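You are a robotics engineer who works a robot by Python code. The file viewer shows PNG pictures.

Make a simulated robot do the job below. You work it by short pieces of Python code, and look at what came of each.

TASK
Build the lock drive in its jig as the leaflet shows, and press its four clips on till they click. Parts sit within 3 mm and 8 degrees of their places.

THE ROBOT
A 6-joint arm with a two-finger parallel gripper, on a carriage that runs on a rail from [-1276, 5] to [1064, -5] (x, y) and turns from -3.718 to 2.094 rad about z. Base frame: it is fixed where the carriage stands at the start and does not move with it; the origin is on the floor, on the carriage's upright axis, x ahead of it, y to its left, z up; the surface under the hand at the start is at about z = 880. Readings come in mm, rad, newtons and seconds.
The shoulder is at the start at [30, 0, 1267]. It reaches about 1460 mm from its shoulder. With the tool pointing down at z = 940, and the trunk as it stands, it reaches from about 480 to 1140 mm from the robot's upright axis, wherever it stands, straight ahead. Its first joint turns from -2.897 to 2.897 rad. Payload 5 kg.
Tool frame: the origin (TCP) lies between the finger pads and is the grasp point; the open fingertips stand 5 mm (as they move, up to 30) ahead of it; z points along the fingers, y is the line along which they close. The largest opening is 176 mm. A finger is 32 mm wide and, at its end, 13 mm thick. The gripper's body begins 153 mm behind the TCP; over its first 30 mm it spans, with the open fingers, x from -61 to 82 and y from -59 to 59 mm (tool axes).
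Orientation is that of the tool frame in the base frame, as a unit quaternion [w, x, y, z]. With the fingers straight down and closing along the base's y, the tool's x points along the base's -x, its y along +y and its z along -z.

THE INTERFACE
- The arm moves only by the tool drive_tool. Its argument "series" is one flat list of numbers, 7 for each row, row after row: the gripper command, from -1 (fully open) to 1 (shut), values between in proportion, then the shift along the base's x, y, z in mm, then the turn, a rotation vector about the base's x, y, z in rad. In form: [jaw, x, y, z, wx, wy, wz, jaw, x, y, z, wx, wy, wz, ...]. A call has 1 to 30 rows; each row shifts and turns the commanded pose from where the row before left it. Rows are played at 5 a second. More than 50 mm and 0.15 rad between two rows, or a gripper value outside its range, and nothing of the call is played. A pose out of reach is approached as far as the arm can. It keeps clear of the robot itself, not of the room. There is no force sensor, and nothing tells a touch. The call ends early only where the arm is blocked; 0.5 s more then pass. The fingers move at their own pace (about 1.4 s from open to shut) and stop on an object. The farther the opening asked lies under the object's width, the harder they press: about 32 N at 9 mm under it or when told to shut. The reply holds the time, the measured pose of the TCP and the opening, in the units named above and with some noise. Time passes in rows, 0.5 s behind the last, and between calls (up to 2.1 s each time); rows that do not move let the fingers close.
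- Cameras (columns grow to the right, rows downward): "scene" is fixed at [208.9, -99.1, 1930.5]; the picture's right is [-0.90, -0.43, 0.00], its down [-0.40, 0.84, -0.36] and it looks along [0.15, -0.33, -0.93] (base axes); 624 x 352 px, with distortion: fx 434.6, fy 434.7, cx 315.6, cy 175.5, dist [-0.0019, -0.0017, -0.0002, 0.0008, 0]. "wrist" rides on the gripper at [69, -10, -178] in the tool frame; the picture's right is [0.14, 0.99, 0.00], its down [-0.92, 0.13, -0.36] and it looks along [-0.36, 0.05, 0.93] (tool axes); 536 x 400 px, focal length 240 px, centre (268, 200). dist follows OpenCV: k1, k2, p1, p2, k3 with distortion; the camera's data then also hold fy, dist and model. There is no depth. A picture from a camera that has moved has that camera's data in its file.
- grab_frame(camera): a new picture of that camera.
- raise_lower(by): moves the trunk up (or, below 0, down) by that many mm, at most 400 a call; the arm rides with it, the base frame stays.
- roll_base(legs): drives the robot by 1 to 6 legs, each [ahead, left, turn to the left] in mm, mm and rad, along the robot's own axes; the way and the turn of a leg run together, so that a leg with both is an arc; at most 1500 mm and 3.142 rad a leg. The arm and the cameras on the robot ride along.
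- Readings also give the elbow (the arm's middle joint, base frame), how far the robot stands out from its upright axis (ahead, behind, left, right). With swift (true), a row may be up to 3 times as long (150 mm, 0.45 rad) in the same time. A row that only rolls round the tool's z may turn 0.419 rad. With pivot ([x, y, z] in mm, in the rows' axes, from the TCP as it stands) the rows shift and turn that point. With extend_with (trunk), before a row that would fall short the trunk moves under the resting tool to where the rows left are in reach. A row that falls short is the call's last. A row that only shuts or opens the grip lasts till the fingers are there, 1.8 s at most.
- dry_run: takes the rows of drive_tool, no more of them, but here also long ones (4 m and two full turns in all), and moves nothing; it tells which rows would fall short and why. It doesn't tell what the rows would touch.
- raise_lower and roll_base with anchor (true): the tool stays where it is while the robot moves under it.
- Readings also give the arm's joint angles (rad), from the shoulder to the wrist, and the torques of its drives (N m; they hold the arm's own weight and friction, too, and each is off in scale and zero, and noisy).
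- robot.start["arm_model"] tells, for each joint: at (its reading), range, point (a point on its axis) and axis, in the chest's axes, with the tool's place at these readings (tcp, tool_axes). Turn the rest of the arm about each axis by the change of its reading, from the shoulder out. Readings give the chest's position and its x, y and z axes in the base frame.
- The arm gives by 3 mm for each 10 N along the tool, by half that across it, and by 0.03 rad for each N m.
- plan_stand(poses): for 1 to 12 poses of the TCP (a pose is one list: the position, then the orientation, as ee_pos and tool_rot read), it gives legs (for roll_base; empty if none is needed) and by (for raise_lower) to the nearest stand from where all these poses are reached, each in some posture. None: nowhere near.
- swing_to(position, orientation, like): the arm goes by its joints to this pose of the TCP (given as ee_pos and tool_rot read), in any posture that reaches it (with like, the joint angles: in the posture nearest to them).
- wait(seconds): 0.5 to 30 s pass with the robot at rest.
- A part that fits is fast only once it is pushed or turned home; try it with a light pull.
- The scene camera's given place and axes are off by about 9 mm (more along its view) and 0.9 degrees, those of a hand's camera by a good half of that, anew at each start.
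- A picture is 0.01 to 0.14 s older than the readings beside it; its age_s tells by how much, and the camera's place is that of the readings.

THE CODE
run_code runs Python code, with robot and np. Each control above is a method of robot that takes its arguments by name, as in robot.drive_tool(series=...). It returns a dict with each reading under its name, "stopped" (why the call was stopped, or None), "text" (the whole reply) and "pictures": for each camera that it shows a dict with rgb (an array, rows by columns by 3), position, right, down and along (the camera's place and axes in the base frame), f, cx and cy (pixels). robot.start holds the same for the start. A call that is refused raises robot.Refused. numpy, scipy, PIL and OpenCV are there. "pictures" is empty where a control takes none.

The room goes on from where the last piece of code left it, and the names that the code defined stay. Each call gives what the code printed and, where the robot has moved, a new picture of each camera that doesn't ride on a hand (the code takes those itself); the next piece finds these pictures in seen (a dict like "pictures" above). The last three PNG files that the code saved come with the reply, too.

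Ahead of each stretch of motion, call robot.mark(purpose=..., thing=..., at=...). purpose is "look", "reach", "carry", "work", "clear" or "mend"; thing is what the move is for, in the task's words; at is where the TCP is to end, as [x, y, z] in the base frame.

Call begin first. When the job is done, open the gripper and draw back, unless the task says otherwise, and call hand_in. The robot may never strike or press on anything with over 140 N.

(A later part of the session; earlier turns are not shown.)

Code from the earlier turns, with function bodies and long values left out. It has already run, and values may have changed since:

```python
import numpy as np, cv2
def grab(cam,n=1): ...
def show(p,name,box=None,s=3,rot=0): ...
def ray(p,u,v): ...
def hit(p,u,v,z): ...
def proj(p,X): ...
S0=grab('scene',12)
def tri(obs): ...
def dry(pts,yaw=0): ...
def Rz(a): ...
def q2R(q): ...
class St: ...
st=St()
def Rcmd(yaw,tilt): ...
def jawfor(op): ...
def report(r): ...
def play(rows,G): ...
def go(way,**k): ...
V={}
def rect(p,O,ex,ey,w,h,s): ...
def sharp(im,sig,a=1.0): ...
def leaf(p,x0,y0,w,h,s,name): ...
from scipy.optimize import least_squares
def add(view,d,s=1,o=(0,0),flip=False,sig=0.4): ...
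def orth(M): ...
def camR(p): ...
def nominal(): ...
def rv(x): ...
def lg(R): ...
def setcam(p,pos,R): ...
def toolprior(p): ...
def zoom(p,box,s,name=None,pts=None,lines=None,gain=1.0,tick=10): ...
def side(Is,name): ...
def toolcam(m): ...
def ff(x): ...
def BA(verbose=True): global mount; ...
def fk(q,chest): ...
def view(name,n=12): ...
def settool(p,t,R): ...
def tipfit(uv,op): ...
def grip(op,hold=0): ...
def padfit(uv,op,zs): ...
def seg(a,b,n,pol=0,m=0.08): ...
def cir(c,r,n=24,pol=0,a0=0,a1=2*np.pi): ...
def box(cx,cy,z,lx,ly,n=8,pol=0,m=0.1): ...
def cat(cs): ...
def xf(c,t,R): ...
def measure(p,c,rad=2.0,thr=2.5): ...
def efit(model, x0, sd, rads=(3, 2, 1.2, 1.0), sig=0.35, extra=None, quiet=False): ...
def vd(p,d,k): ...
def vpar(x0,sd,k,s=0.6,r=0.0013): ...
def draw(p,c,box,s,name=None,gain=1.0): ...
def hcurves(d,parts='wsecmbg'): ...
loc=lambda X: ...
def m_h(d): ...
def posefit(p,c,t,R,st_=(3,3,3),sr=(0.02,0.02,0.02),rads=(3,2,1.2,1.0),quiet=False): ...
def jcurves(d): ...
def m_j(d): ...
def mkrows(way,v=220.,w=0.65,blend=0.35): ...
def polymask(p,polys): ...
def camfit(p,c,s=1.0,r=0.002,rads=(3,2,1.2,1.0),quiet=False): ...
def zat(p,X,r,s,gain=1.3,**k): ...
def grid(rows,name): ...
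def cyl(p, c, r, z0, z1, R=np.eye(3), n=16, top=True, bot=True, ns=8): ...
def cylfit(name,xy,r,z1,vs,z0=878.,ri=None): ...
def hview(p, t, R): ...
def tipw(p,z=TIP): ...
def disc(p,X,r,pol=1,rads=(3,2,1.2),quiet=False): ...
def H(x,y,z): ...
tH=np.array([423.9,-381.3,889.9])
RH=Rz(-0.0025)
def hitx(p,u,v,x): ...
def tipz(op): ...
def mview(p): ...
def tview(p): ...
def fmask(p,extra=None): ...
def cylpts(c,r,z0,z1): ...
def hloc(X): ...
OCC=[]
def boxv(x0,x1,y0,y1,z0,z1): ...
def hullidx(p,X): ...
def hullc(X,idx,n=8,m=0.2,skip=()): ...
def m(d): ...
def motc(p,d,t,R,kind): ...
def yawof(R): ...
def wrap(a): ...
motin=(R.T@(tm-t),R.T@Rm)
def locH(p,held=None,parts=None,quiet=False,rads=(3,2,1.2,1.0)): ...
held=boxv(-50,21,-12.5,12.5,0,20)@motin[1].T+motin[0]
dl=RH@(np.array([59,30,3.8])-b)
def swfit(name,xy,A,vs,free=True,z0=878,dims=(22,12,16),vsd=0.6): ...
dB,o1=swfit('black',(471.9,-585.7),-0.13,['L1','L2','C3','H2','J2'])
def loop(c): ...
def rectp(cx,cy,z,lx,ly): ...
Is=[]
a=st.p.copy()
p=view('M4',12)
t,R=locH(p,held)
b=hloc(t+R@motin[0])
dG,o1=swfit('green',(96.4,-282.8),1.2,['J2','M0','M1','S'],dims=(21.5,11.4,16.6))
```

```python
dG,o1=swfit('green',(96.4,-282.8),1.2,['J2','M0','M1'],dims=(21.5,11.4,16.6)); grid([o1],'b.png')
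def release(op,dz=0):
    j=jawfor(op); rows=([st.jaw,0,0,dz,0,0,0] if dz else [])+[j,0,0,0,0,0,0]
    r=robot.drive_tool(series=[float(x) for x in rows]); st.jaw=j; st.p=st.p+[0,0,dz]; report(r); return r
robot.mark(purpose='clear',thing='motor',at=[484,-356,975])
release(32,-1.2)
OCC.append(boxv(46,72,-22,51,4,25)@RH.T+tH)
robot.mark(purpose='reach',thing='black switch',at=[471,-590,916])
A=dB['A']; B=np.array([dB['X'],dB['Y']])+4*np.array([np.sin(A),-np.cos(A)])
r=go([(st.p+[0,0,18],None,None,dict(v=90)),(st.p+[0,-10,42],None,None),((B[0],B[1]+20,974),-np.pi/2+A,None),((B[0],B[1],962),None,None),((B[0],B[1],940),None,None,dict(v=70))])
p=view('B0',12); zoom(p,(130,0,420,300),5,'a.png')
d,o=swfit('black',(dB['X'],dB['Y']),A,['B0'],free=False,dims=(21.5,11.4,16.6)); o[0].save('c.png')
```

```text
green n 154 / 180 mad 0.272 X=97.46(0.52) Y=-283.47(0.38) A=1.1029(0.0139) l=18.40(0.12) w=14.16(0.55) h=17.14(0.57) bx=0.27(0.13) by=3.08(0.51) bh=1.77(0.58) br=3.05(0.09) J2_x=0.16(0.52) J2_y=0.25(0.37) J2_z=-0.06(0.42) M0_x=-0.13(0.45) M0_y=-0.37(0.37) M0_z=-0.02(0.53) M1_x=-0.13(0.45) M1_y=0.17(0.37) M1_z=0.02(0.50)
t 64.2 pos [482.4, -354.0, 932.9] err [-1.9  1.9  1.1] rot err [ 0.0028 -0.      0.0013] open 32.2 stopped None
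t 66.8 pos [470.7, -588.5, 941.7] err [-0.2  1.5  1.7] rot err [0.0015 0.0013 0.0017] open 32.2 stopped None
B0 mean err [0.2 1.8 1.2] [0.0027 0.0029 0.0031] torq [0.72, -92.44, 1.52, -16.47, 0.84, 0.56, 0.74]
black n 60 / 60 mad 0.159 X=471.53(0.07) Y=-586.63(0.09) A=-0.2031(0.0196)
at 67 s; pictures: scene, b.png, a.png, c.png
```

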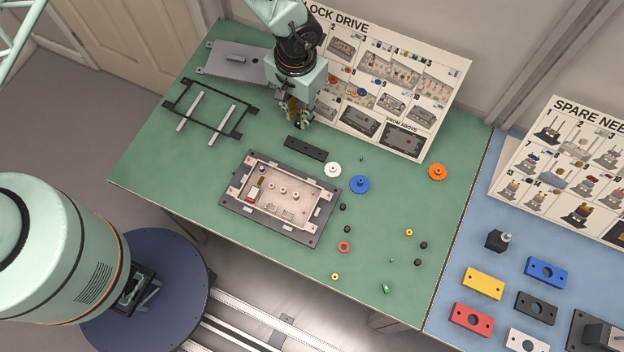

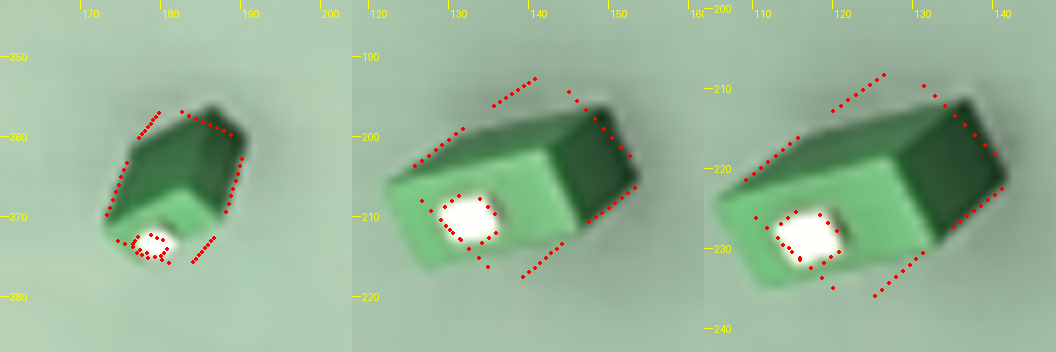

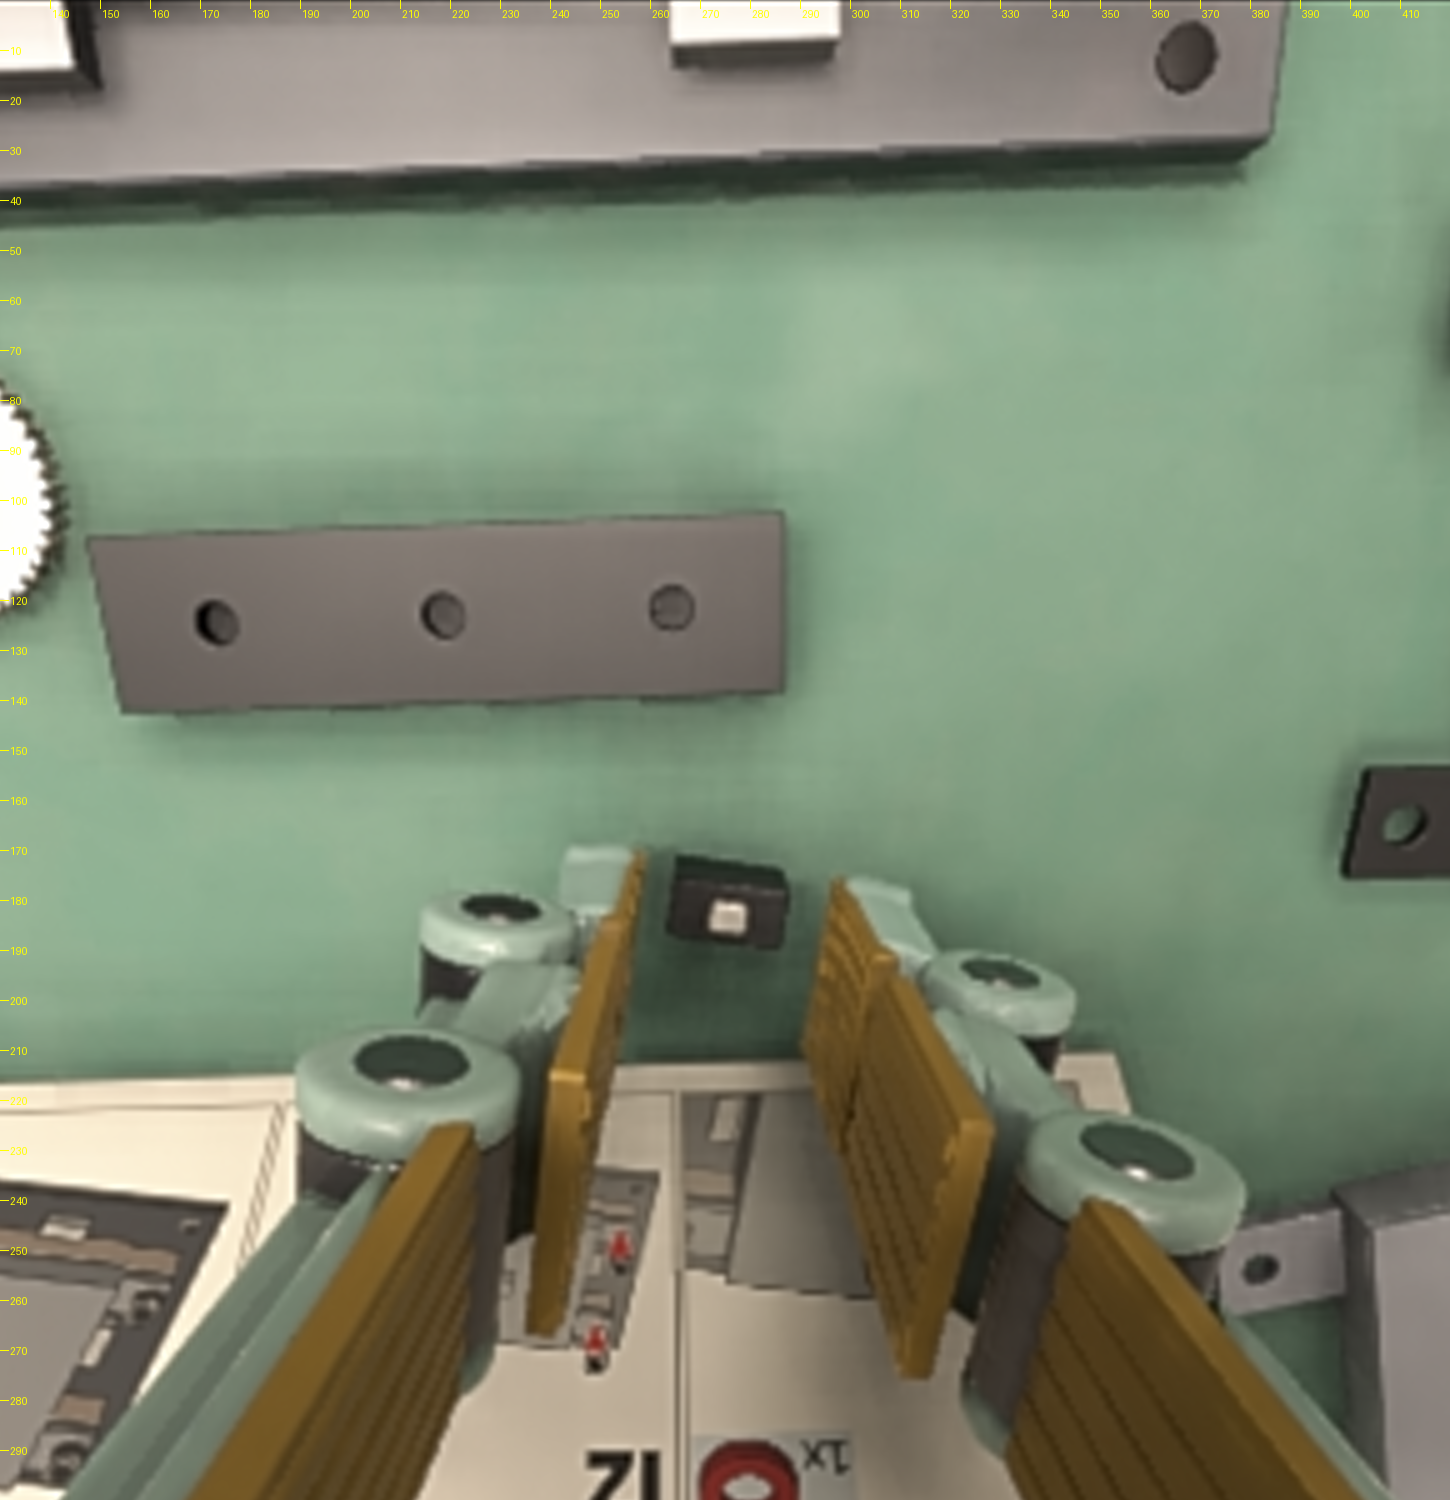

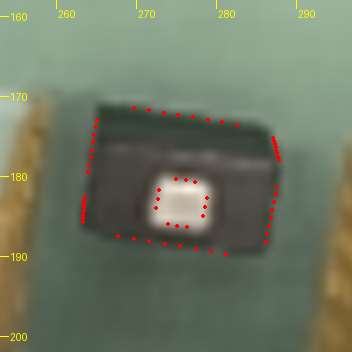

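```python
def descend(p,tg,yaw=None,v=60):
    dl=np.array(tg)-tipw(p); dy=0 if yaw is None else wrap(yaw-yawof(p['T'][1])); print('descend',dl.round(2),round(dy,4))
    return go([(st.p+[dl[0],dl[1],dl[2]*0.4],st.yaw+dy,None),(st.p+dl,None,None)],v=v,blend=0.3)
def inhand(p,t,R): tt,tR=p['T']; return tR.T@(np.array(t)-tt),tR.T@R
A=-0.19; descend(V['B0'],[d['X']+4*np.sin(A),d['Y']-4*np.cos(A),886.5],A-np.pi/2)
grip(12)
p=view('B1',10); A=wrap(yawof(p['T'][1])+np.pi/2); w=tipw(p)
d,o=swfit('black',(w[0]-4*np.sin(A),w[1]+4*np.cos(A)),A,['B1'],free=False,dims=(21.5,11.4,16.6)); o[0].save('c.png')
swin=inhand(p,[d['X'],d['Y'],878],Rz(d['A'])); print(swin[0],A,d['A'])
robot.mark(purpose='carry',thing='black switch',at=[429,-347,932])
T=H(5,34,0)
r=go([(st.p+[0,0,25],None,None,dict(v=110)),((466,-560,980),None,None),((T[0]+2,T[1]-12,980),-np.pi/2-0.004,None),((T[0],T[1],968),None,None),((T[0],T[1],945),None,None,dict(v=60))])
p=view('B2',12); held=boxv(-11,11,-6,6,0,20)@swin[1].T+swin[0]; t,R=locH(p,held)
b=hloc(t+R@swin[0]); print('switch',b.round(2),lg(RH.T@R@swin[1]))
zoom(p,(160,110,400,290),7,'a.png',tick=10,gain=1.3)
```

```text
descend [  0.02  -3.09 -24.97] -0.0172
t 68.2 pos [469.2, -591.9, 915.4] err [-1.8  1.2  0.4] rot err [0.0031 0.0025 0.0062] open 32.2 stopped None
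t 68.7 pos [469.2, -592.0, 915.4] err [-1.8  1.1  0.4] rot err [0.0031 0.0025 0.0062] open 22.1 stopped None
B1 mean err [-1.5  2.3  0.2] [0.004  0.0023 0.0069] torq [0.87, -95.31, 0.93, -16.47, 0.94, 0.59, 0.62]
black n 58 / 60 mad 0.21 X=470.22(0.06) Y=-585.79(0.09) A=-0.1959(0.0175)
[ 4.96639197 -0.11227743 37.2928315 ] -0.1861945902166684 -0.1959284445365233
t 71.7 pos [428.0, -347.1, 945.6] err [-1.   0.2  0.6] rot err [ 0.0057  0.0056 -0.0017] open 22.1 stopped None
B2 mean err [-0.2  1.3  1.1] [ 0.0055  0.0052 -0.0018] torq [1.31, -79.23, 0.48, -10.59, 0.94, 0.69, 0.82]
n 193 / 494 mad 0.132 x=0.23(0.10) y=0.95(0.06) z=-1.06(0.11) a=0.0010(0.0010) b=-0.0009(0.0010) c=0.0008(0.0006)
  tool-cmd [0.01 2.28 0.08] [ 0.0065  0.0043 -0.0009] tip in housing [ 4.42 37.08 25.48]
switch [ 4.74 41.49 17.92] [ 0.00296131  0.00128343 -0.01214272]
at 72 s; pictures: scene, c.png, a.png
```

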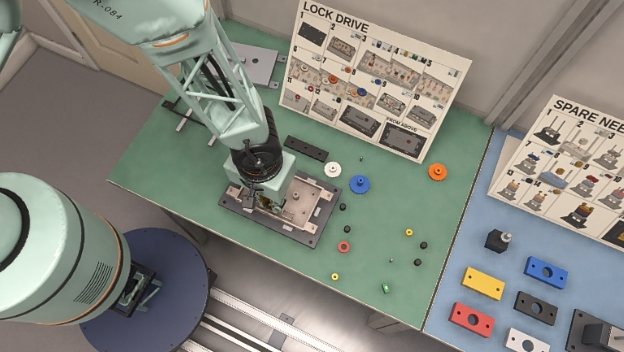

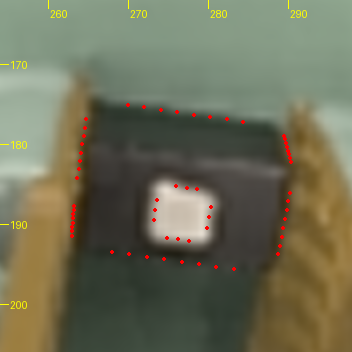

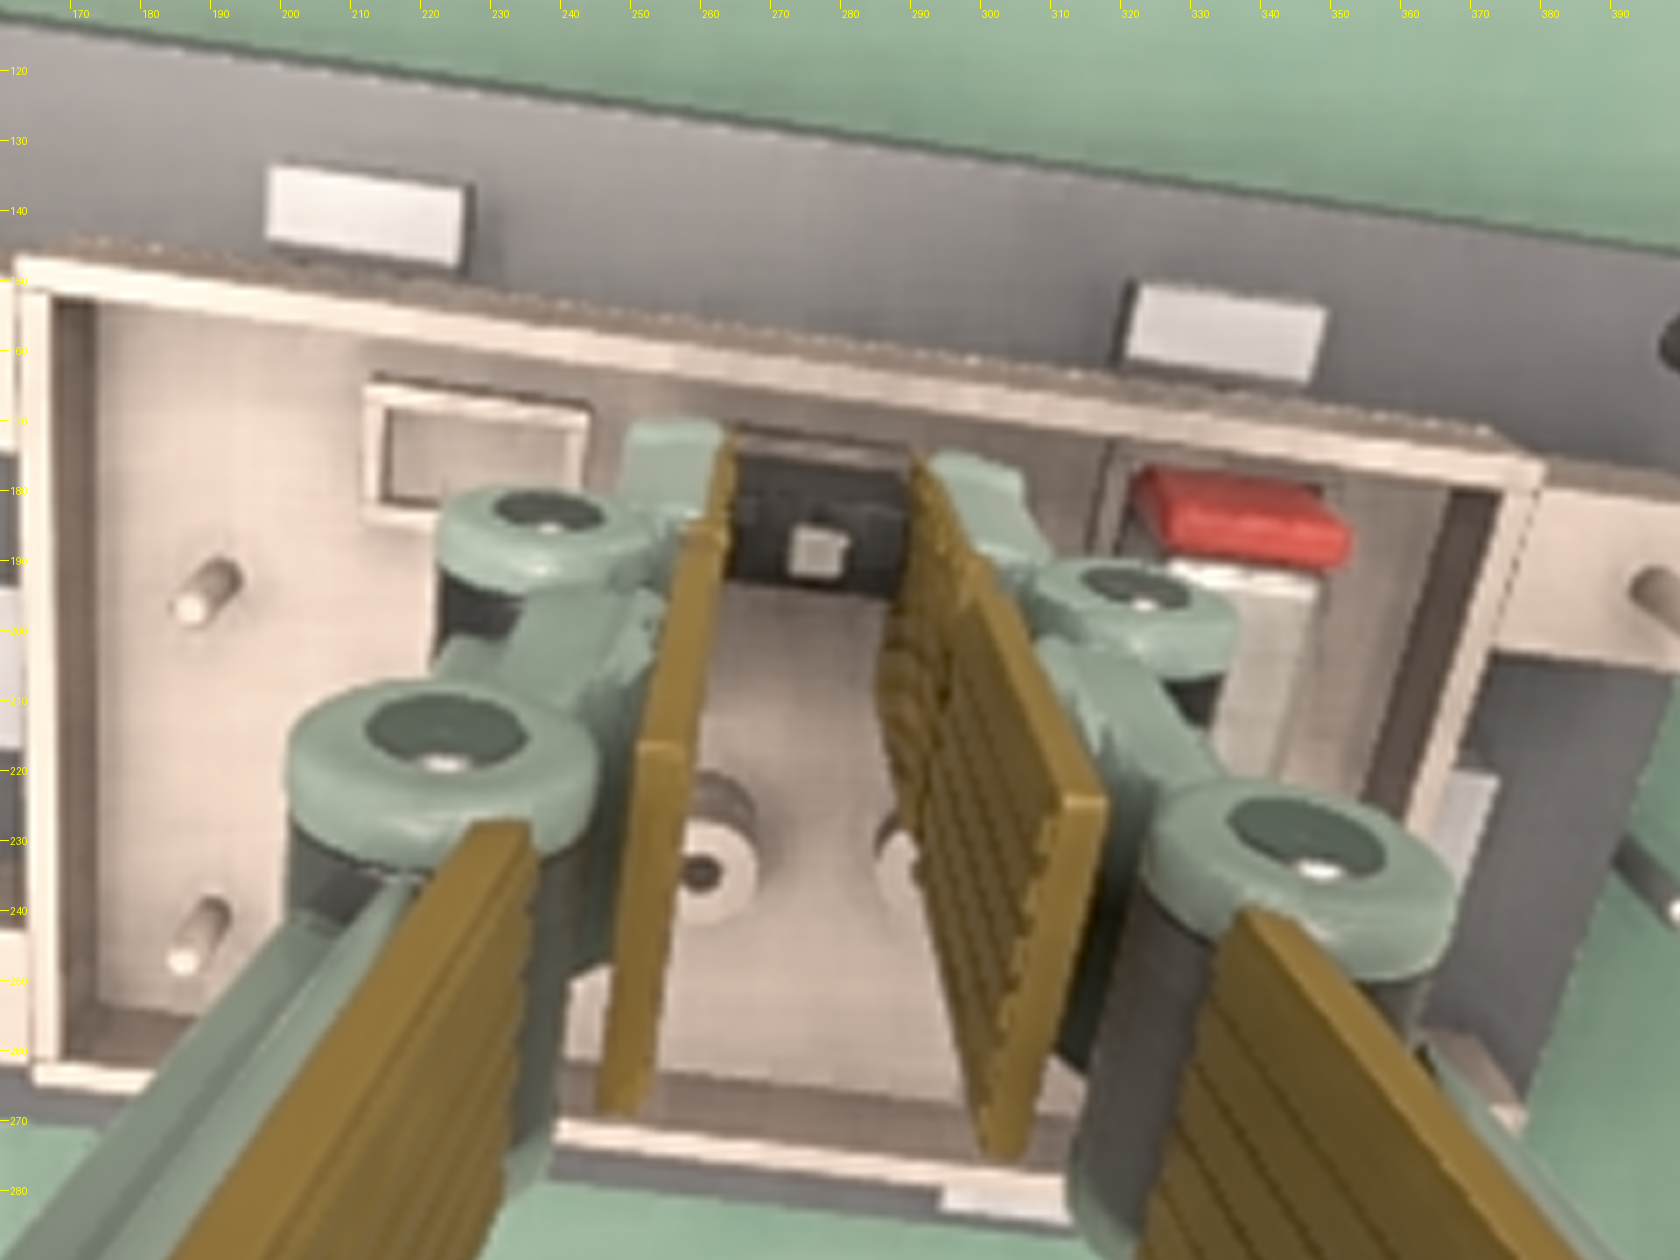

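```python
def step_to(b,tg,v=25,frac=0.5):
    dl=RH@(np.array(tg,float)-b)
    return go([(st.p+[dl[0],dl[1],dl[2]*frac],None,None),(st.p+dl,None,None)],v=v,blend=0.2)
swin=(np.array([swin[0][0],-0.4,swin[0][2]]),swin[1])
b=hloc(t+R@swin[0]); step_to(b,[5,38,10.8])
p=view('B3',12); t,R=locH(p,held); b=hloc(t+R@swin[0]); print('switch',b.round(2))
L=[(rectp(5,38.1,8.6,23.8,14)@RH.T+tH,(0,255,255)),((rectp(0,0,0,22,11.6)@swin[1].T+swin[0])@R.T+t,(255,255,0))]
side([zoom(p,(250,160,305,205),16,gain=1.6,tick=5),zoom(p,(250,160,305,205),16,gain=1.6,tick=5,lines=L)],'a.png')
q=V['M0']; P=[hit(q,u,v,894.6) for u,v in[(122.3,205.8),(141.8,201.4),(146.3,211.6),(127.3,216.5)]]; print(P,np.arctan2(*(P[0]-P[1])[1::-1]))
dG,o1=swfit('green',np.mean(P,0),np.arctan2(*(P[0]-P[1])[1::-1]),['J2','M0','M1'],dims=(21.5,11.4,16.6)); grid([o1],'b.png')
```

```text
t 72.8 pos [429.3, -350.3, 938.6] err [-0.2  0.5  0.7] rot err [ 0.0057  0.0056 -0.0017] open 22.1 stopped None
B3 mean err [0.2 1.3 0.1] [ 0.0058  0.0049 -0.0014] torq [0.66, -81.36, 1.46, -10.42, 0.87, 0.4, 0.88]
n 195 / 494 mad 0.12 x=0.13(0.09) y=0.97(0.05) z=-0.42(0.10) a=0.0000(0.0010) b=-0.0008(0.0010) c=0.0003(0.0005)
  tool-cmd [ 0.3   2.22 -0.29] [ 0.0059  0.0041 -0.0011] tip in housing [ 5.27 33.51 18.  ]
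switch [ 5.3  37.92 10.43]
[array([  93.85282416, -270.21871661,  894.6       ]), array([ 107.30335095, -285.88392855,  894.6       ]), array([  98.74910825, -293.10108064,  894.6       ]), array([  84.70177912, -277.8215866 ,  894.6       ])] 2.2802758044790847
green n 180 / 180 mad 0.087 X=96.44(0.47) Y=-282.71(0.37) A=2.2877(0.0113) l=21.15(0.27) w=11.51(0.13) h=17.42(0.30) bx=0.27(0.36) by=0.23(0.23) bh=2.82(0.43) br=3.07(0.09) J2_x=-0.24(0.51) J2_y=0.82(0.37) J2_z=0.99(0.40) M0_x=0.17(0.44) M0_y=-0.66(0.37) M0_z=-0.58(0.51) M1_x=0.05(0.44) M1_y=-0.07(0.37) M1_z=-0.24(0.48)
at 73 s; pictures: scene, a.png, b.png
```

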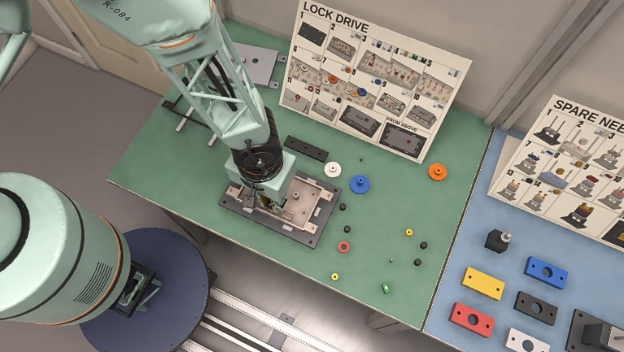

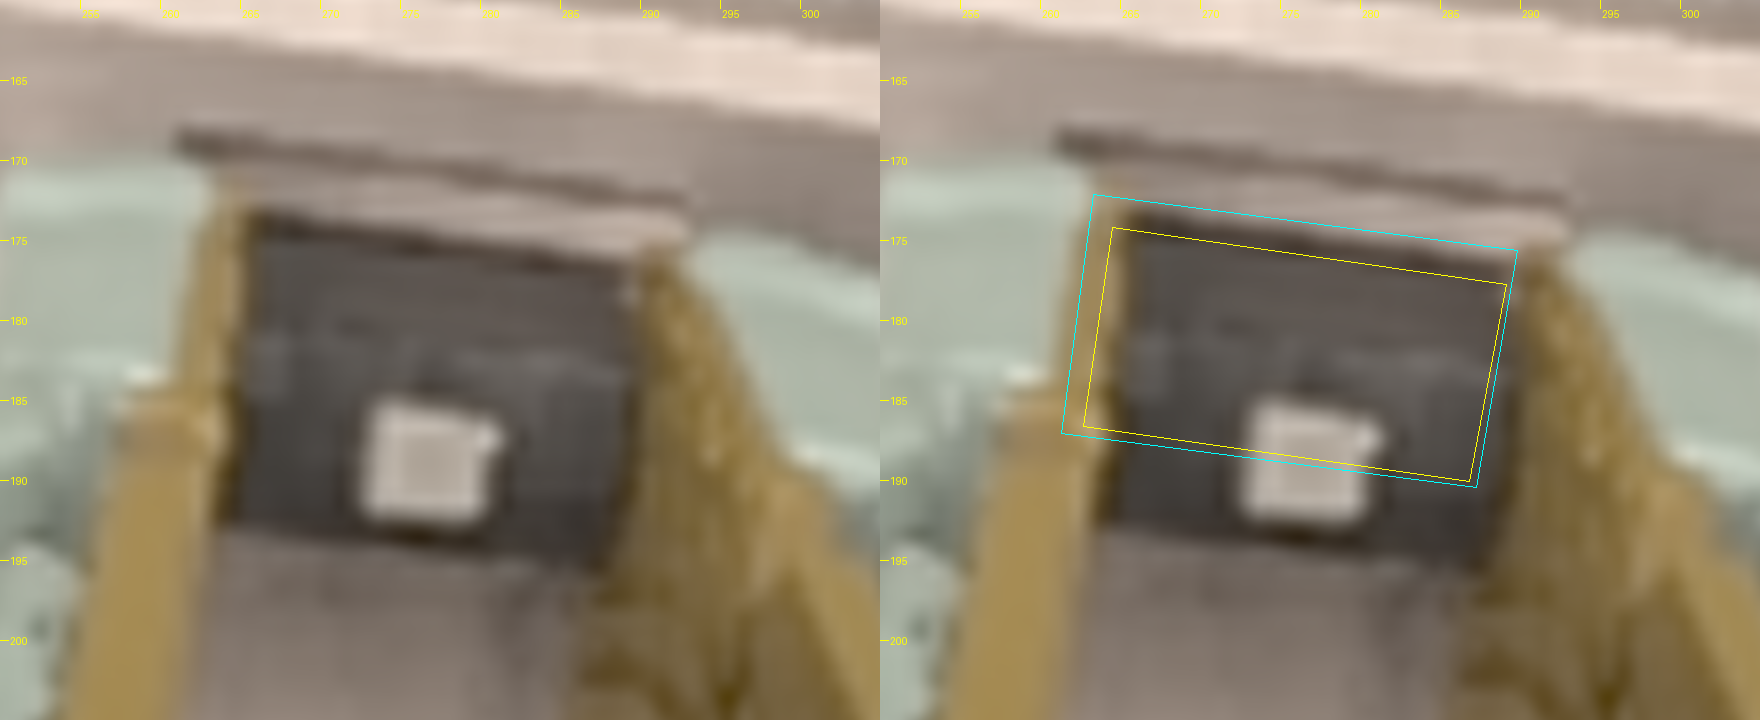

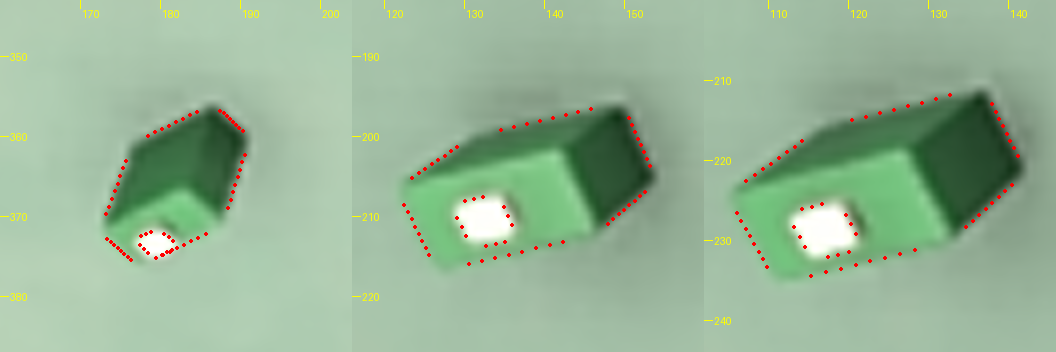

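```python
step_to(b,[5,38,3.9],v=15,frac=0.25)
p=view('B4',10); t,R=locH(p,held); b=hloc(t+R@swin[0]); print('switch',b.round(2))
if b[2]<5.5:
    robot.mark(purpose='clear',thing='black switch',at=[429,-351,975])
    release(31)
    OCC.append(boxv(-7,17,31,45,4,25)@RH.T+tH)
    robot.mark(purpose='reach',thing='green switch',at=[93.4,-285.3,916])
    A=dG['A']-np.pi; B=np.array([dG['X'],dG['Y']])+4*np.array([np.sin(A),-np.cos(A)])
    r=go([(st.p+[0,0,18],None,None,dict(v=90)),(st.p+[-10,0,42],None,None),((B[0]+25,B[1]-6,972),-np.pi/2+A,None),((B[0]+1,B[1]-1,960),None,None),((B[0]+1,B[1]-1,940),None,None,dict(v=60))])
    p=view('G0',12); zoom(p,(130,0,420,300),5,'a.png')
    d,o=swfit('green',(dG['X'],dG['Y']),A,['G0'],free=False,dims=(21.5,11.4,16.6)); o[0].save('c.png')
```

```text
t 74.0 pos [427.4, -350.8, 931.3] err [-1.8 -0.1 -0. ] rot err [ 0.0071  0.0042 -0.0017] open 22.1 stopped None
B4 mean err [-1.   1.   0.7] [ 0.0067  0.0039 -0.0013] torq [1.86, -82.33, 1.19, -10.57, 0.8, 0.4, 0.69]
n 192 / 494 mad 0.124 x=0.59(0.08) y=1.54(0.05) z=-0.44(0.09) a=0.0000(0.0010) b=-0.0008(0.0010) c=-0.0004(0.0005)
  tool-cmd [-0.43  2.54  0.27] [ 0.0067  0.003  -0.0016] tip in housing [ 4.27 33.93 12.03]
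switch [ 4.32 38.35  4.46]
t 74.8 pos [427.4, -350.8, 931.2] err [-1.8 -0.1 -0.1] rot err [ 0.0071  0.0042 -0.0017] open 30.8 stopped None
t 77.9 pos [93.9, -284.2, 938.4] err [-0.5  2.1 -1.6] rot err [ 0.004  -0.0049 -0.0019] open 30.8 stopped None
G0 mean err [-0.2  2.7 -0.4] [ 0.0056 -0.0041 -0.0015] torq [-0.07, -104.03, -0.1, -21.04, 0.77, 0.63, 0.83]
green n 60 / 60 mad 0.143 X=96.55(0.08) Y=-282.06(0.09) A=-0.8794(0.0179)
at 78 s; pictures: scene, a.png, c.png
```

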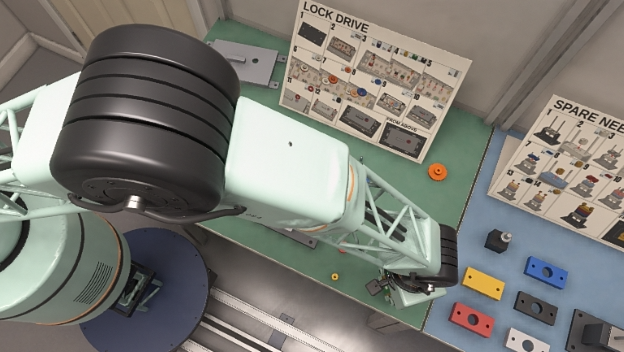

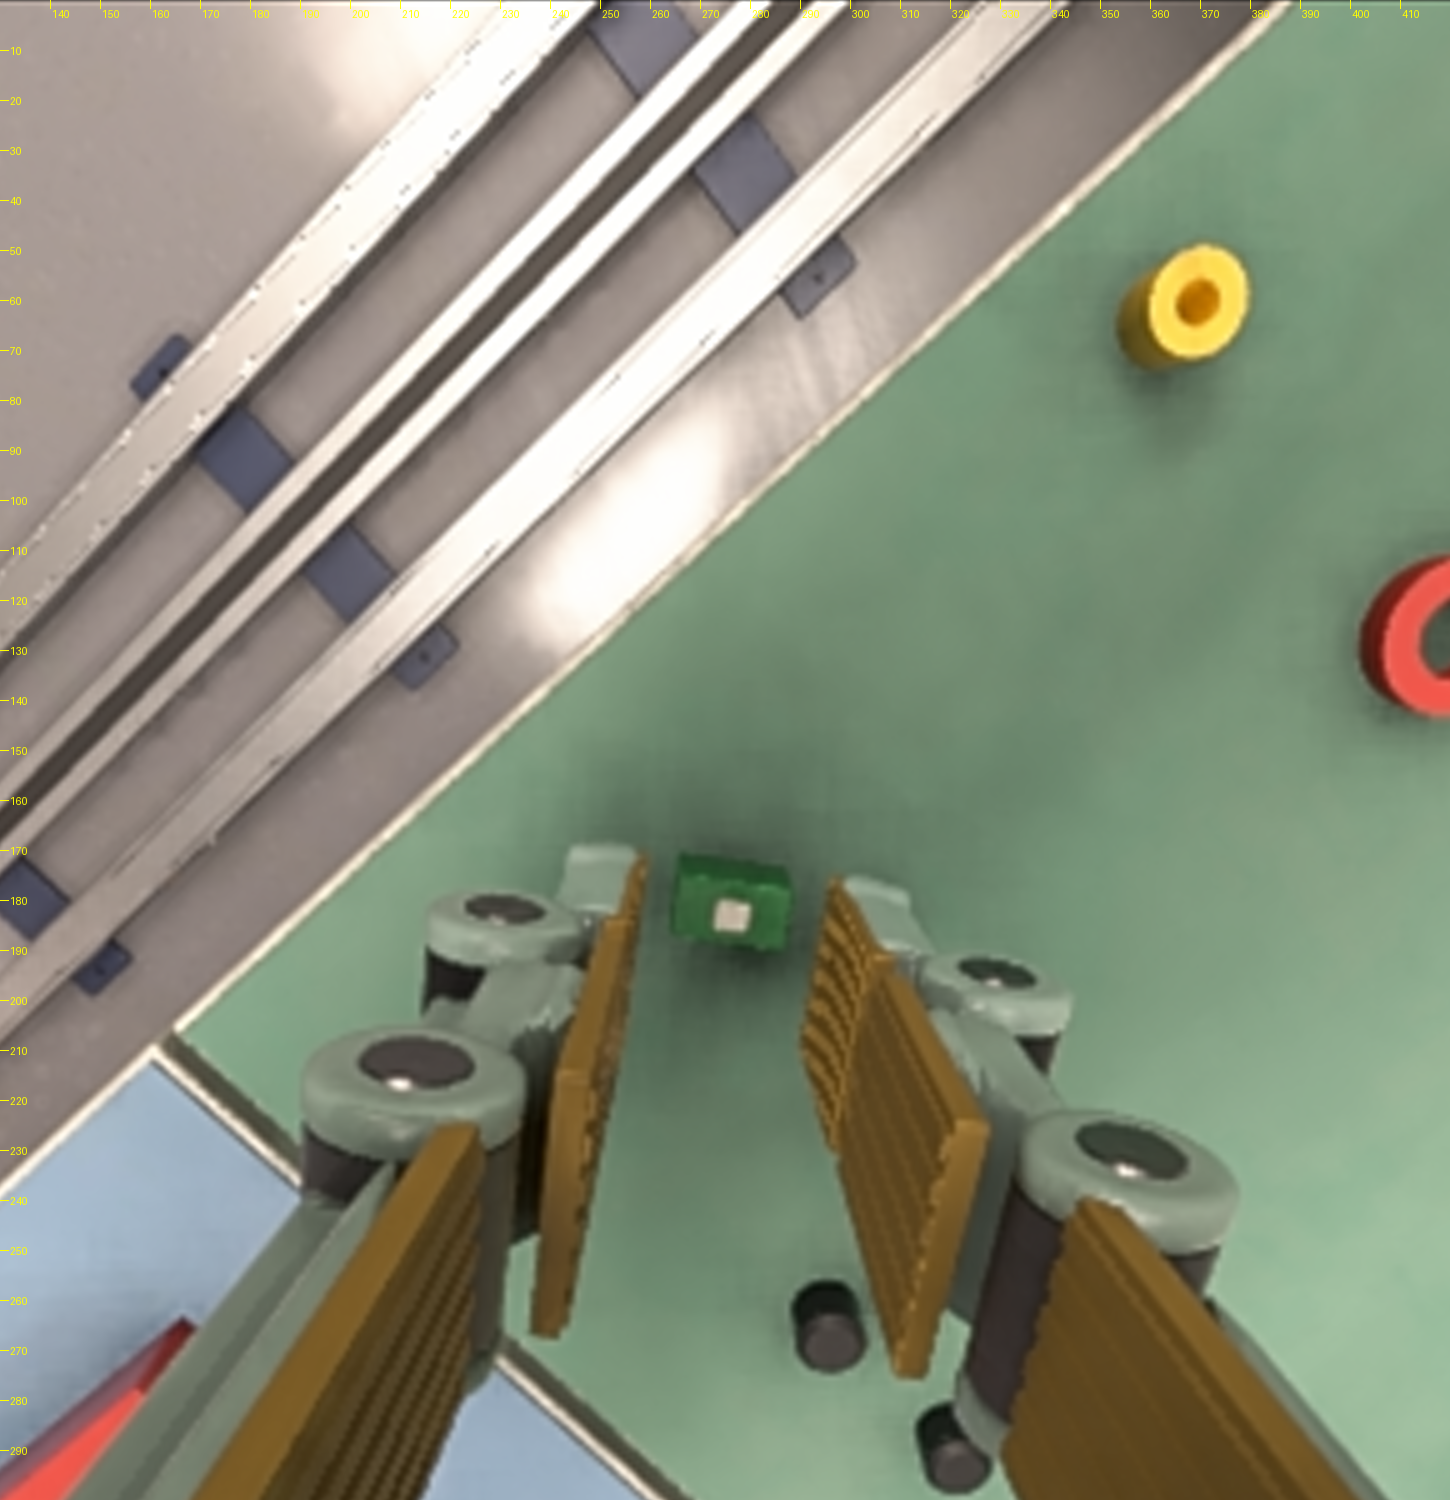

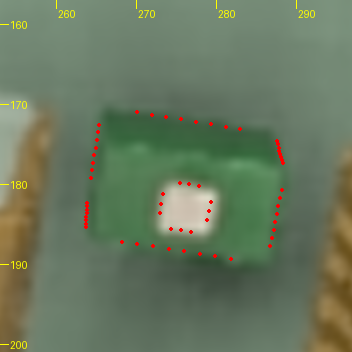

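```python
A=-0.87; descend(V['G0'],[d['X']+4*np.sin(A),d['Y']-4*np.cos(A),886.5],A-np.pi/2)
grip(12)
p=view('G1',10); A=wrap(yawof(p['T'][1])+np.pi/2); w=tipw(p)
d,o=swfit('green',(w[0]-4*np.sin(A),w[1]+4*np.cos(A)),A,['G1'],free=False,dims=(21.5,11.4,16.6)); o[0].save('c.png')
swin=inhand(p,[d['X'],d['Y'],878],Rz(A)); print(swin[0],A,d['A']); swin[0][1]=-0.4
def cmd_for(inh,loc,yaw,off): return H(*loc)-Rcmd(yaw,[0,0,0])@inh-np.array(off)
yw=-np.pi/2-0.002; T=cmd_for(swin[0],(-40,38,12.5),yw,(-0.2,2.4,0.2))
robot.mark(purpose='carry',thing='green switch',at=list(T-[0,0,8.5]))
r=go([(st.p+[0,0,25],None,None,dict(v=110)),((125,-290,980),None,None),((T[0]-12,T[1]+2,980),yw,None),((T[0],T[1],968),None,None),(T,None,None,dict(v=60))])
p=view('G2',12); held=boxv(-11,11,-6,6,0,20)@swin[1].T+swin[0]; t,R=locH(p,held)
b=hloc(t+R@swin[0]); print('switch',b.round(2),lg(RH.T@R@swin[1]))
L=[(rectp(-40,38.1,8.6,23.8,14)@RH.T+tH,(0,255,255)),((rectp(0,0,0,22,11.6)@swin[1].T+swin[0])@R.T+t,(255,255,0))]
zoom(p,(190,130,400,270),8,'a.png',tick=10,gain=1.3,lines=L)
```

```text
descend [ -0.97  -1.95 -23.39] -0.0146
t 79.2 pos [92.6, -285.9, 916.2] err [-0.8  2.4 -0.4] rot err [ 0.0051 -0.0024  0.0064] open 30.8 stopped None
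t 80.0 pos [92.5, -285.9, 916.1] err [-0.9  2.4 -0.5] rot err [ 0.0051 -0.0024  0.0064] open 22.0 stopped None
G1 mean err [-0.3  2.1 -0.3] [ 0.005  -0.0025  0.0061] torq [1.44, -107.6, 2.01, -21.83, 1.11, 0.7, 0.79]
green n 59 / 60 mad 0.198 X=97.18(0.07) Y=-282.49(0.08) A=-0.8922(0.0182)
[ 5.23464641 -0.10662808 38.33284106] -0.8624612177953082 -0.8922382223973992
t 83.3 pos [382.9, -349.9, 940.8] err [-1.7  0.9  0.3] rot err [ 0.0028 -0.     -0.0008] open 22.0 stopped None
G2 mean err [-0.1  1.5  0.5] [ 0.0046 -0.0013 -0.0003] torq [0.27, -84.03, 0.28, -11.12, 0.91, 0.59, 0.76]
n 182 / 494 mad 0.11 x=0.16(0.08) y=0.84(0.06) z=-0.75(0.13) a=0.0002(0.0010) b=0.0006(0.0010) c=0.0010(0.0005)
  tool-cmd [ 0.08  2.32 -0.24] [ 0.0049 -0.0007  0.0007] tip in housing [-39.74  33.43  20.69]
switch [-39.69  38.11  12.08] [-0.00027349 -0.00289668  0.00119833]
at 83 s; pictures: scene, c.png, a.png
```

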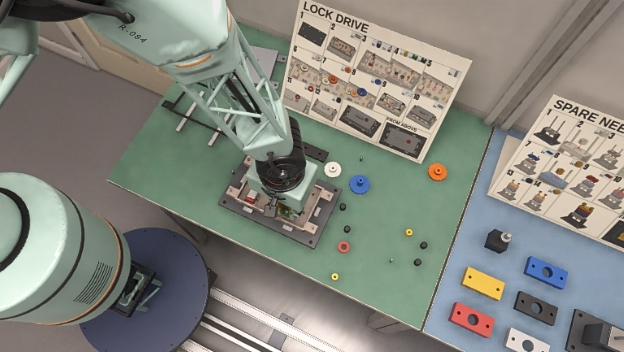

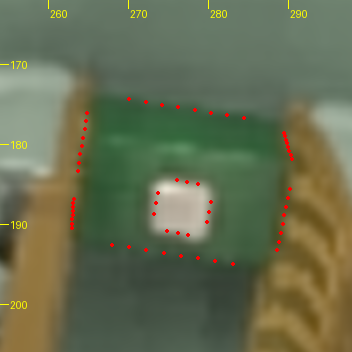

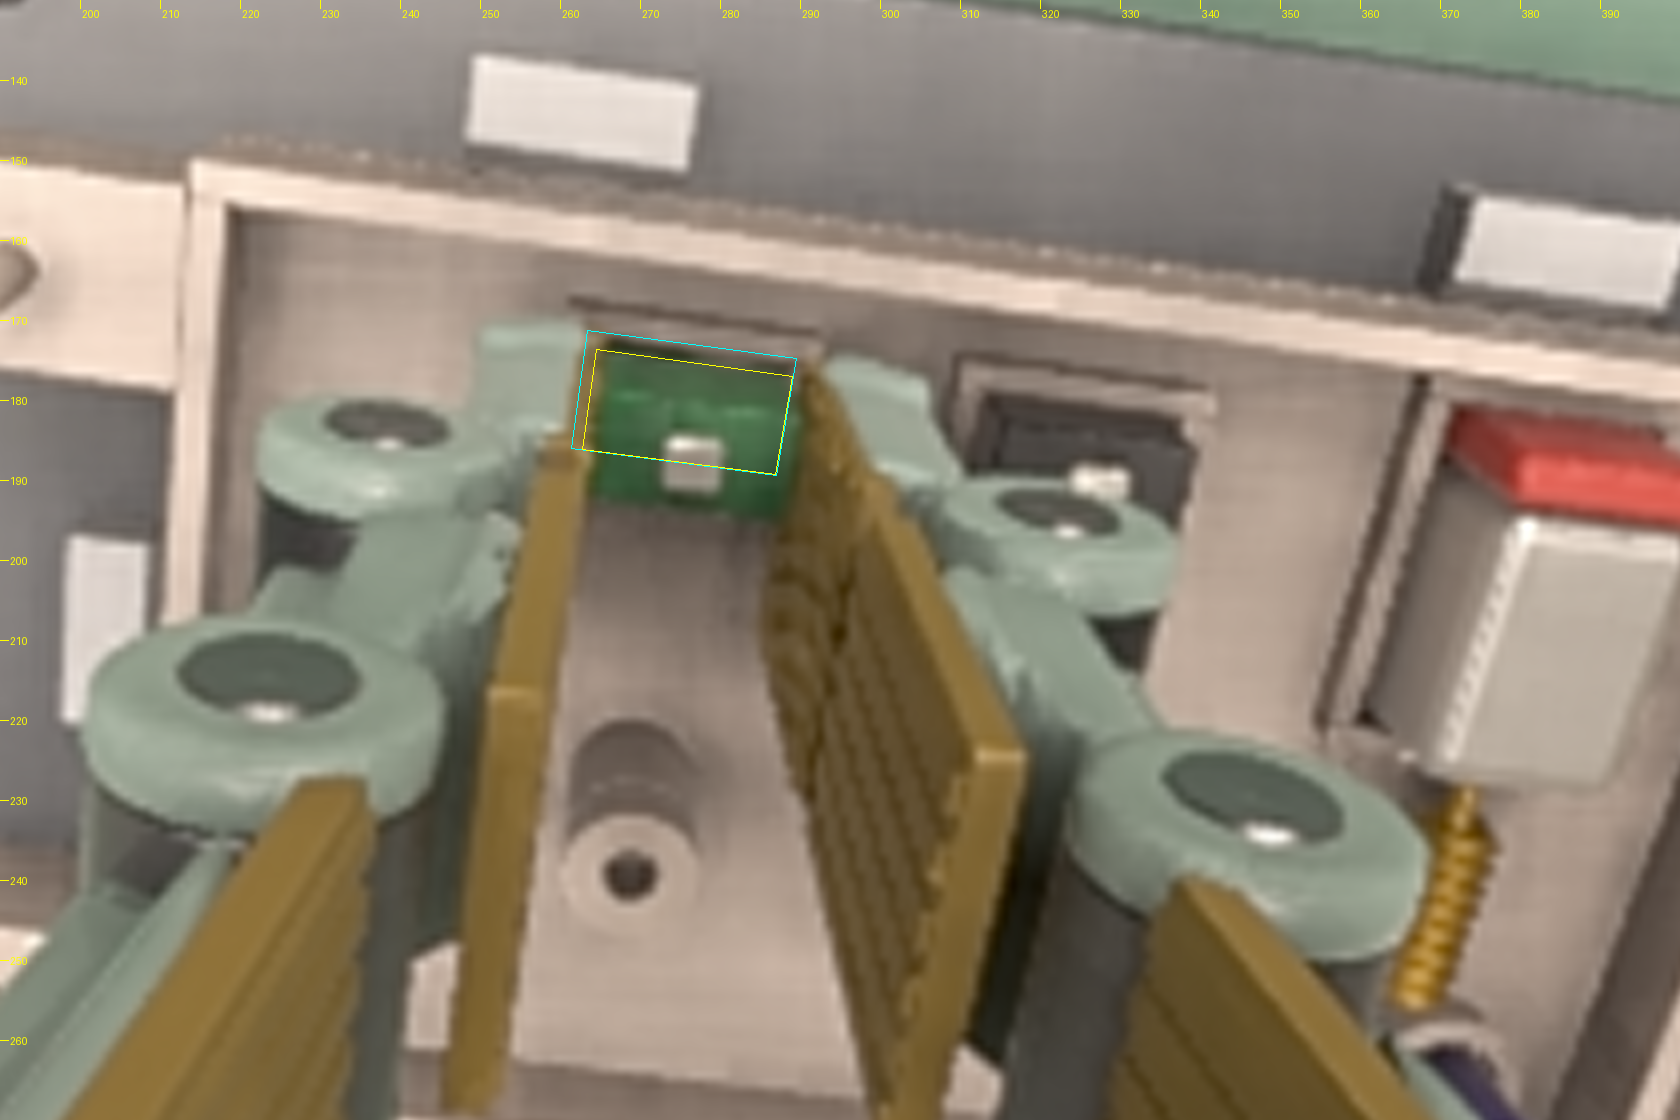

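```python
r=go([(st.p+[0,0,3.9-b[2]],None,None)],v=18,blend=0.2)
p=view('G3',10); t,R=locH(p,held); b=hloc(t+R@swin[0]); print('switch',b.round(2))
for k in('G0','G1','M0','M1','C0','C1','J2'): V[k].pop('mask',None)
def cylfit(name,xy,r,z1,vs,z0=878.,ri=None,vsd=0.6,free=True,pol=-1,zsd=0.3,rads=(3,2,1.5,1.2)):
    x0=dict(x=xy[0],y=xy[1],r=r,z0=z0,z1=z1,ri=ri or 0); sd=dict(x=3,y=3,r=1.5*free,z0=zsd*free,z1=3*free,ri=free*(1 if ri else 0))
    for k in vs: vpar(x0,sd,k+'_',vsd if len(vs)>1 else 0,0)
    def m(d):
        o=[]
        for k in vs:
            q=vd(V[k],d,k+'_'); q.pop('mask',None); c=cyl(q,[d['x'],d['y'],0],d['r'],d['z0'],d['z1'])
            if ri: c=cat([c,cir([d['x'],d['y'],d['z1']],d['ri'],20,pol)])
            o.append((q,c))
        return o
    d=efit(m,x0,sd,rads=rads,quiet=True); print(name,{k:round(float(d[k]),2) for k in('x','y','r','z0','z1','ri')}); return d,[zat(p,[d['x'],d['y'],(d['z0']+d['z1'])/2],20,8,pts=proj(p,c[0])) for p,c in m(d)]
Y2,o1=cylfit('y2',(216,-256),7.3,893,['G0','G1','M0','M1','J2'],ri=3)
Y1,o2=cylfit('y1',(95,-431),7.3,893,['C0','C1','M0','M1','J2'],ri=3); grid([o1,o2],'b.png')
if b[2]<5.5:
    robot.mark(purpose='clear',thing='green switch',at=[385,-351,975])
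    release(30)
    OCC.append(boxv(-52,-28,31,45,4,25)@RH.T+tH)
    B=np.array([Y2['x']+3+0.5,Y2['y']-1]); robot.mark(purpose='reach',thing='yellow spacer',at=[B[0],B[1],915])
    r=go([(st.p+[0,0,18],None,None,dict(v=90)),(st.p+[-5,3,42],None,None),((B[0]+8,B[1]-4,972),-np.pi,26),((B[0],B[1],960),None,None),((B[0],B[1],938),None,None,dict(v=60))])
    p=view('Y0',12); zoom(p,(130,0,420,300),5,'a.png')
```

```text
t 84.3 pos [383.2, -350.6, 933.2] err [-1.4  0.2  0.8] rot err [ 0.0042  0.0014 -0.0008] open 22.0 stopped None
G3 mean err [-1.6  0.7  0.7] [ 0.0047  0.001  -0.001 ] torq [1.02, -83.74, 1.13, -10.88, 0.83, 0.43, 0.67]
n 187 / 494 mad 0.106 x=0.84(0.08) y=1.31(0.06) z=0.99(0.12) a=0.0003(0.0010) b=-0.0012(0.0009) c=0.0011(0.0005)
  tool-cmd [-0.73  1.97  1.7 ] [ 0.005  -0.0001  0.0002] tip in housing [-40.57  33.08  14.46]
switch [-40.52  37.76   5.85]
y2 {'x': 215.69, 'y': -255.18, 'r': 7.48, 'z0': 877.89, 'z1': 893.83, 'ri': 3.2}
y1 {'x': 93.99, 'y': -431.45, 'r': 7.38, 'z0': 877.86, 'z1': 893.82, 'ri': 2.95}
at 84 s; pictures: scene, b.png
```

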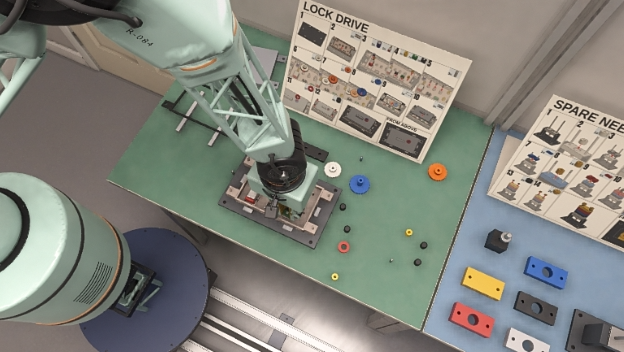

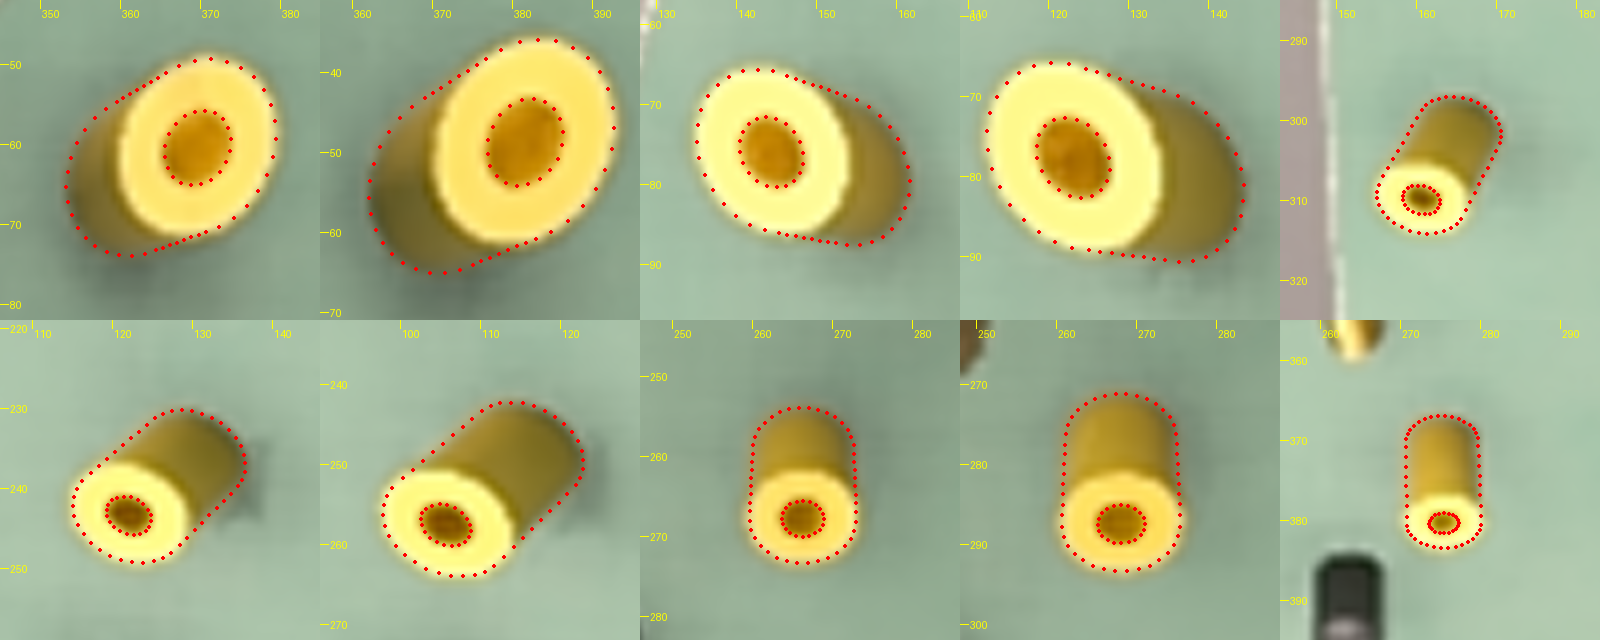

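```python
robot.mark(purpose='clear',thing='green switch',at=[385,-351,975])
release(30,-1.2)
OCC.append(boxv(-52,-28,31,45,4,25)@RH.T+tH)
B=np.array([Y2['x']+3+0.5,Y2['y']-1]); robot.mark(purpose='reach',thing='yellow spacer',at=[B[0],B[1],915])
r=go([(st.p+[0,0,18],None,None,dict(v=90)),(st.p+[-5,3,42],None,None),((B[0]+8,B[1]-4,972),-np.pi,26),((B[0],B[1],960),None,None),((B[0],B[1],938),None,None,dict(v=60))])
p=view('Y0',12); zoom(p,(130,0,420,300),5,'a.png')
d,o=cylfit('y2',(Y2['x'],Y2['y']),7.45,893.9,['Y0'],ri=3.15,free=False); o[0].save('c.png')
def ikerr(p):
    # joint errors: reading minus the joints that give the commanded pose
    q=np.array(p['q'],float); ch=np.array([858.6,-4.6,1266.3]); tc,Rc=p['cmd'][0],Rcmd(*p['cmd'][1:]); J=[0,1,3,4,5,6]
    def f(x):
        qq=q.copy(); qq[J]+=x; t,R=fk(qq,ch); return np.r_[t-tc,300*lg(R@Rc.T)]
    return -least_squares(f,np.zeros(6)).x
for k in 'J0 J2 C0 C1 C3 C4 C5 M0 M1 M2 M3 M4 B0 B1 B2 B3 B4 G0 G1 G2 G3 Y0'.split(): print(k,(ikerr(V[k])*1000).round(1),V[k]['q'])
```

```text
t 85.0 pos [382.3, -349.7, 931.8] err [-2.3  1.1  0.6] rot err [ 0.0042  0.0014 -0.0008] open 29.9 stopped None
t 89.1 pos [217.6, -256.9, 937.5] err [-1.6 -0.7 -0.5] rot err [ 0.006 -0.002  0.002] open 26.1 stopped None
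Y0 mean err [-1.  -0.1 -0.1] [ 0.0061 -0.0017  0.0015] torq [0.61, -93.21, 0.49, -16.4, 0.88, 0.44, 0.72]
y2 {'x': 216.11, 'y': -255.66, 'r': 7.45, 'z0': 878.0, 'z1': 893.9, 'ri': 3.15}
J0 [ 1.1  0.3 -5.4 -5.2  8.5 -2.4] [2.461, 0.733, 0.0, 2.218, -0.005, 0.194, 0.682]
J2 [-0.2  0.1 -7.4 -7.1 14.7  1.2] [2.457, 0.661, 0.0, 2.217, -0.007, 0.271, 0.695]
C0 [ -1.7   3.5 -10.2   0.   14.1  -3.8] [2.45, 0.969, 0.0, 1.428, 0.0, 0.752, 0.686]
C1 [ 0.4  2.8 -7.5  0.  10.1 -3.9] [2.454, 1.0, 0.0, 1.428, 0.0, 0.719, 0.684]
C3 [ 1.5  1.1 -5.9 -0.2  9.2 -6.8] [2.328, 0.682, 0.0, 2.274, 0.0, 0.19, 0.808]
C4 [ 1.9 -0.  -5.3  1.7 10.7 -8.2] [2.327, 0.698, 0.0, 2.276, 0.002, 0.173, 0.808]
C5 [ 1.5  0.7 -6.2  1.7 10.9 -7.7] [2.327, 0.709, 0.0, 2.274, 0.002, 0.164, 0.808]
M0 [ 0.9  2.7 -7.   3.   7.7 -6.8] [2.637, 0.859, 0.0, 1.733, 0.003, 0.553, 0.157]
M1 [-0.9  1.6 -4.5  3.   7.3 -4.3] [2.635, 0.894, 0.0, 1.737, 0.003, 0.515, 0.18]
M2 [ -5.2  -1.5  -1.8 -73.5   1.7  78.9] [2.426, 0.67, 0.0, 2.36, -0.073, 0.11, -0.777]
M3 [ -1.5  -9.2  -5.5 -49.7  18.1  49.5] [2.426, 0.696, 0.0, 2.358, -0.049, 0.091, -0.801]
M4 [ -2.1  -2.2  -1.1 -47.7   3.7  48. ] [2.424, 0.703, 0.0, 2.36, -0.047, 0.079, -0.801]
B0 [ -0.4  -0.8   1.6 -10.1  -0.4   7.9] [2.19, 0.794, 0.0, 1.95, -0.01, 0.398, -0.436]
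B1 [ -0.9  -0.4   1.1 -12.1  -0.3   5.2] [2.187, 0.831, 0.0, 1.943, -0.012, 0.368, -0.419]
B2 [ -4.8  -0.5  -0.3 -45.3   0.2  52.3] [2.496, 0.698, 0.0, 2.279, -0.045, 0.164, -0.874]
B3 [ -4.3   0.4   2.1 -51.3  -2.1  56.9] [2.491, 0.712, 0.0, 2.278, -0.051, 0.152, -0.864]
B4 [ -3.8  -0.   -1.5 -49.3   1.9  54.4] [2.492, 0.723, 0.0, 2.274, -0.049, 0.145, -0.867]
G0 [-0.6  2.2 -3.1 -7.   6.3  8. ] [2.8, 0.904, 0.0, 1.63, -0.007, 0.613, -0.368]
G1 [-0.8  2.8 -3.4 -7.   6.   1.6] [2.798, 0.934, 0.0, 1.625, -0.007, 0.588, -0.358]
G2 [ -1.6   1.1  -1.6 -14.2   2.   16. ] [2.538, 0.726, 0.0, 2.194, -0.014, 0.223, -0.951]
G3 [ -1.6  -0.3  -3.7 -16.2   7.4  18. ] [2.538, 0.738, 0.0, 2.192, -0.016, 0.215, -0.949]
Y0 [ -3.1   1.4  -5.  -12.1   5.   14.6] [2.779, 0.796, 0.0, 1.953, -0.012, 0.394, 0.374]
at 89 s; pictures: scene, a.png, c.png
```

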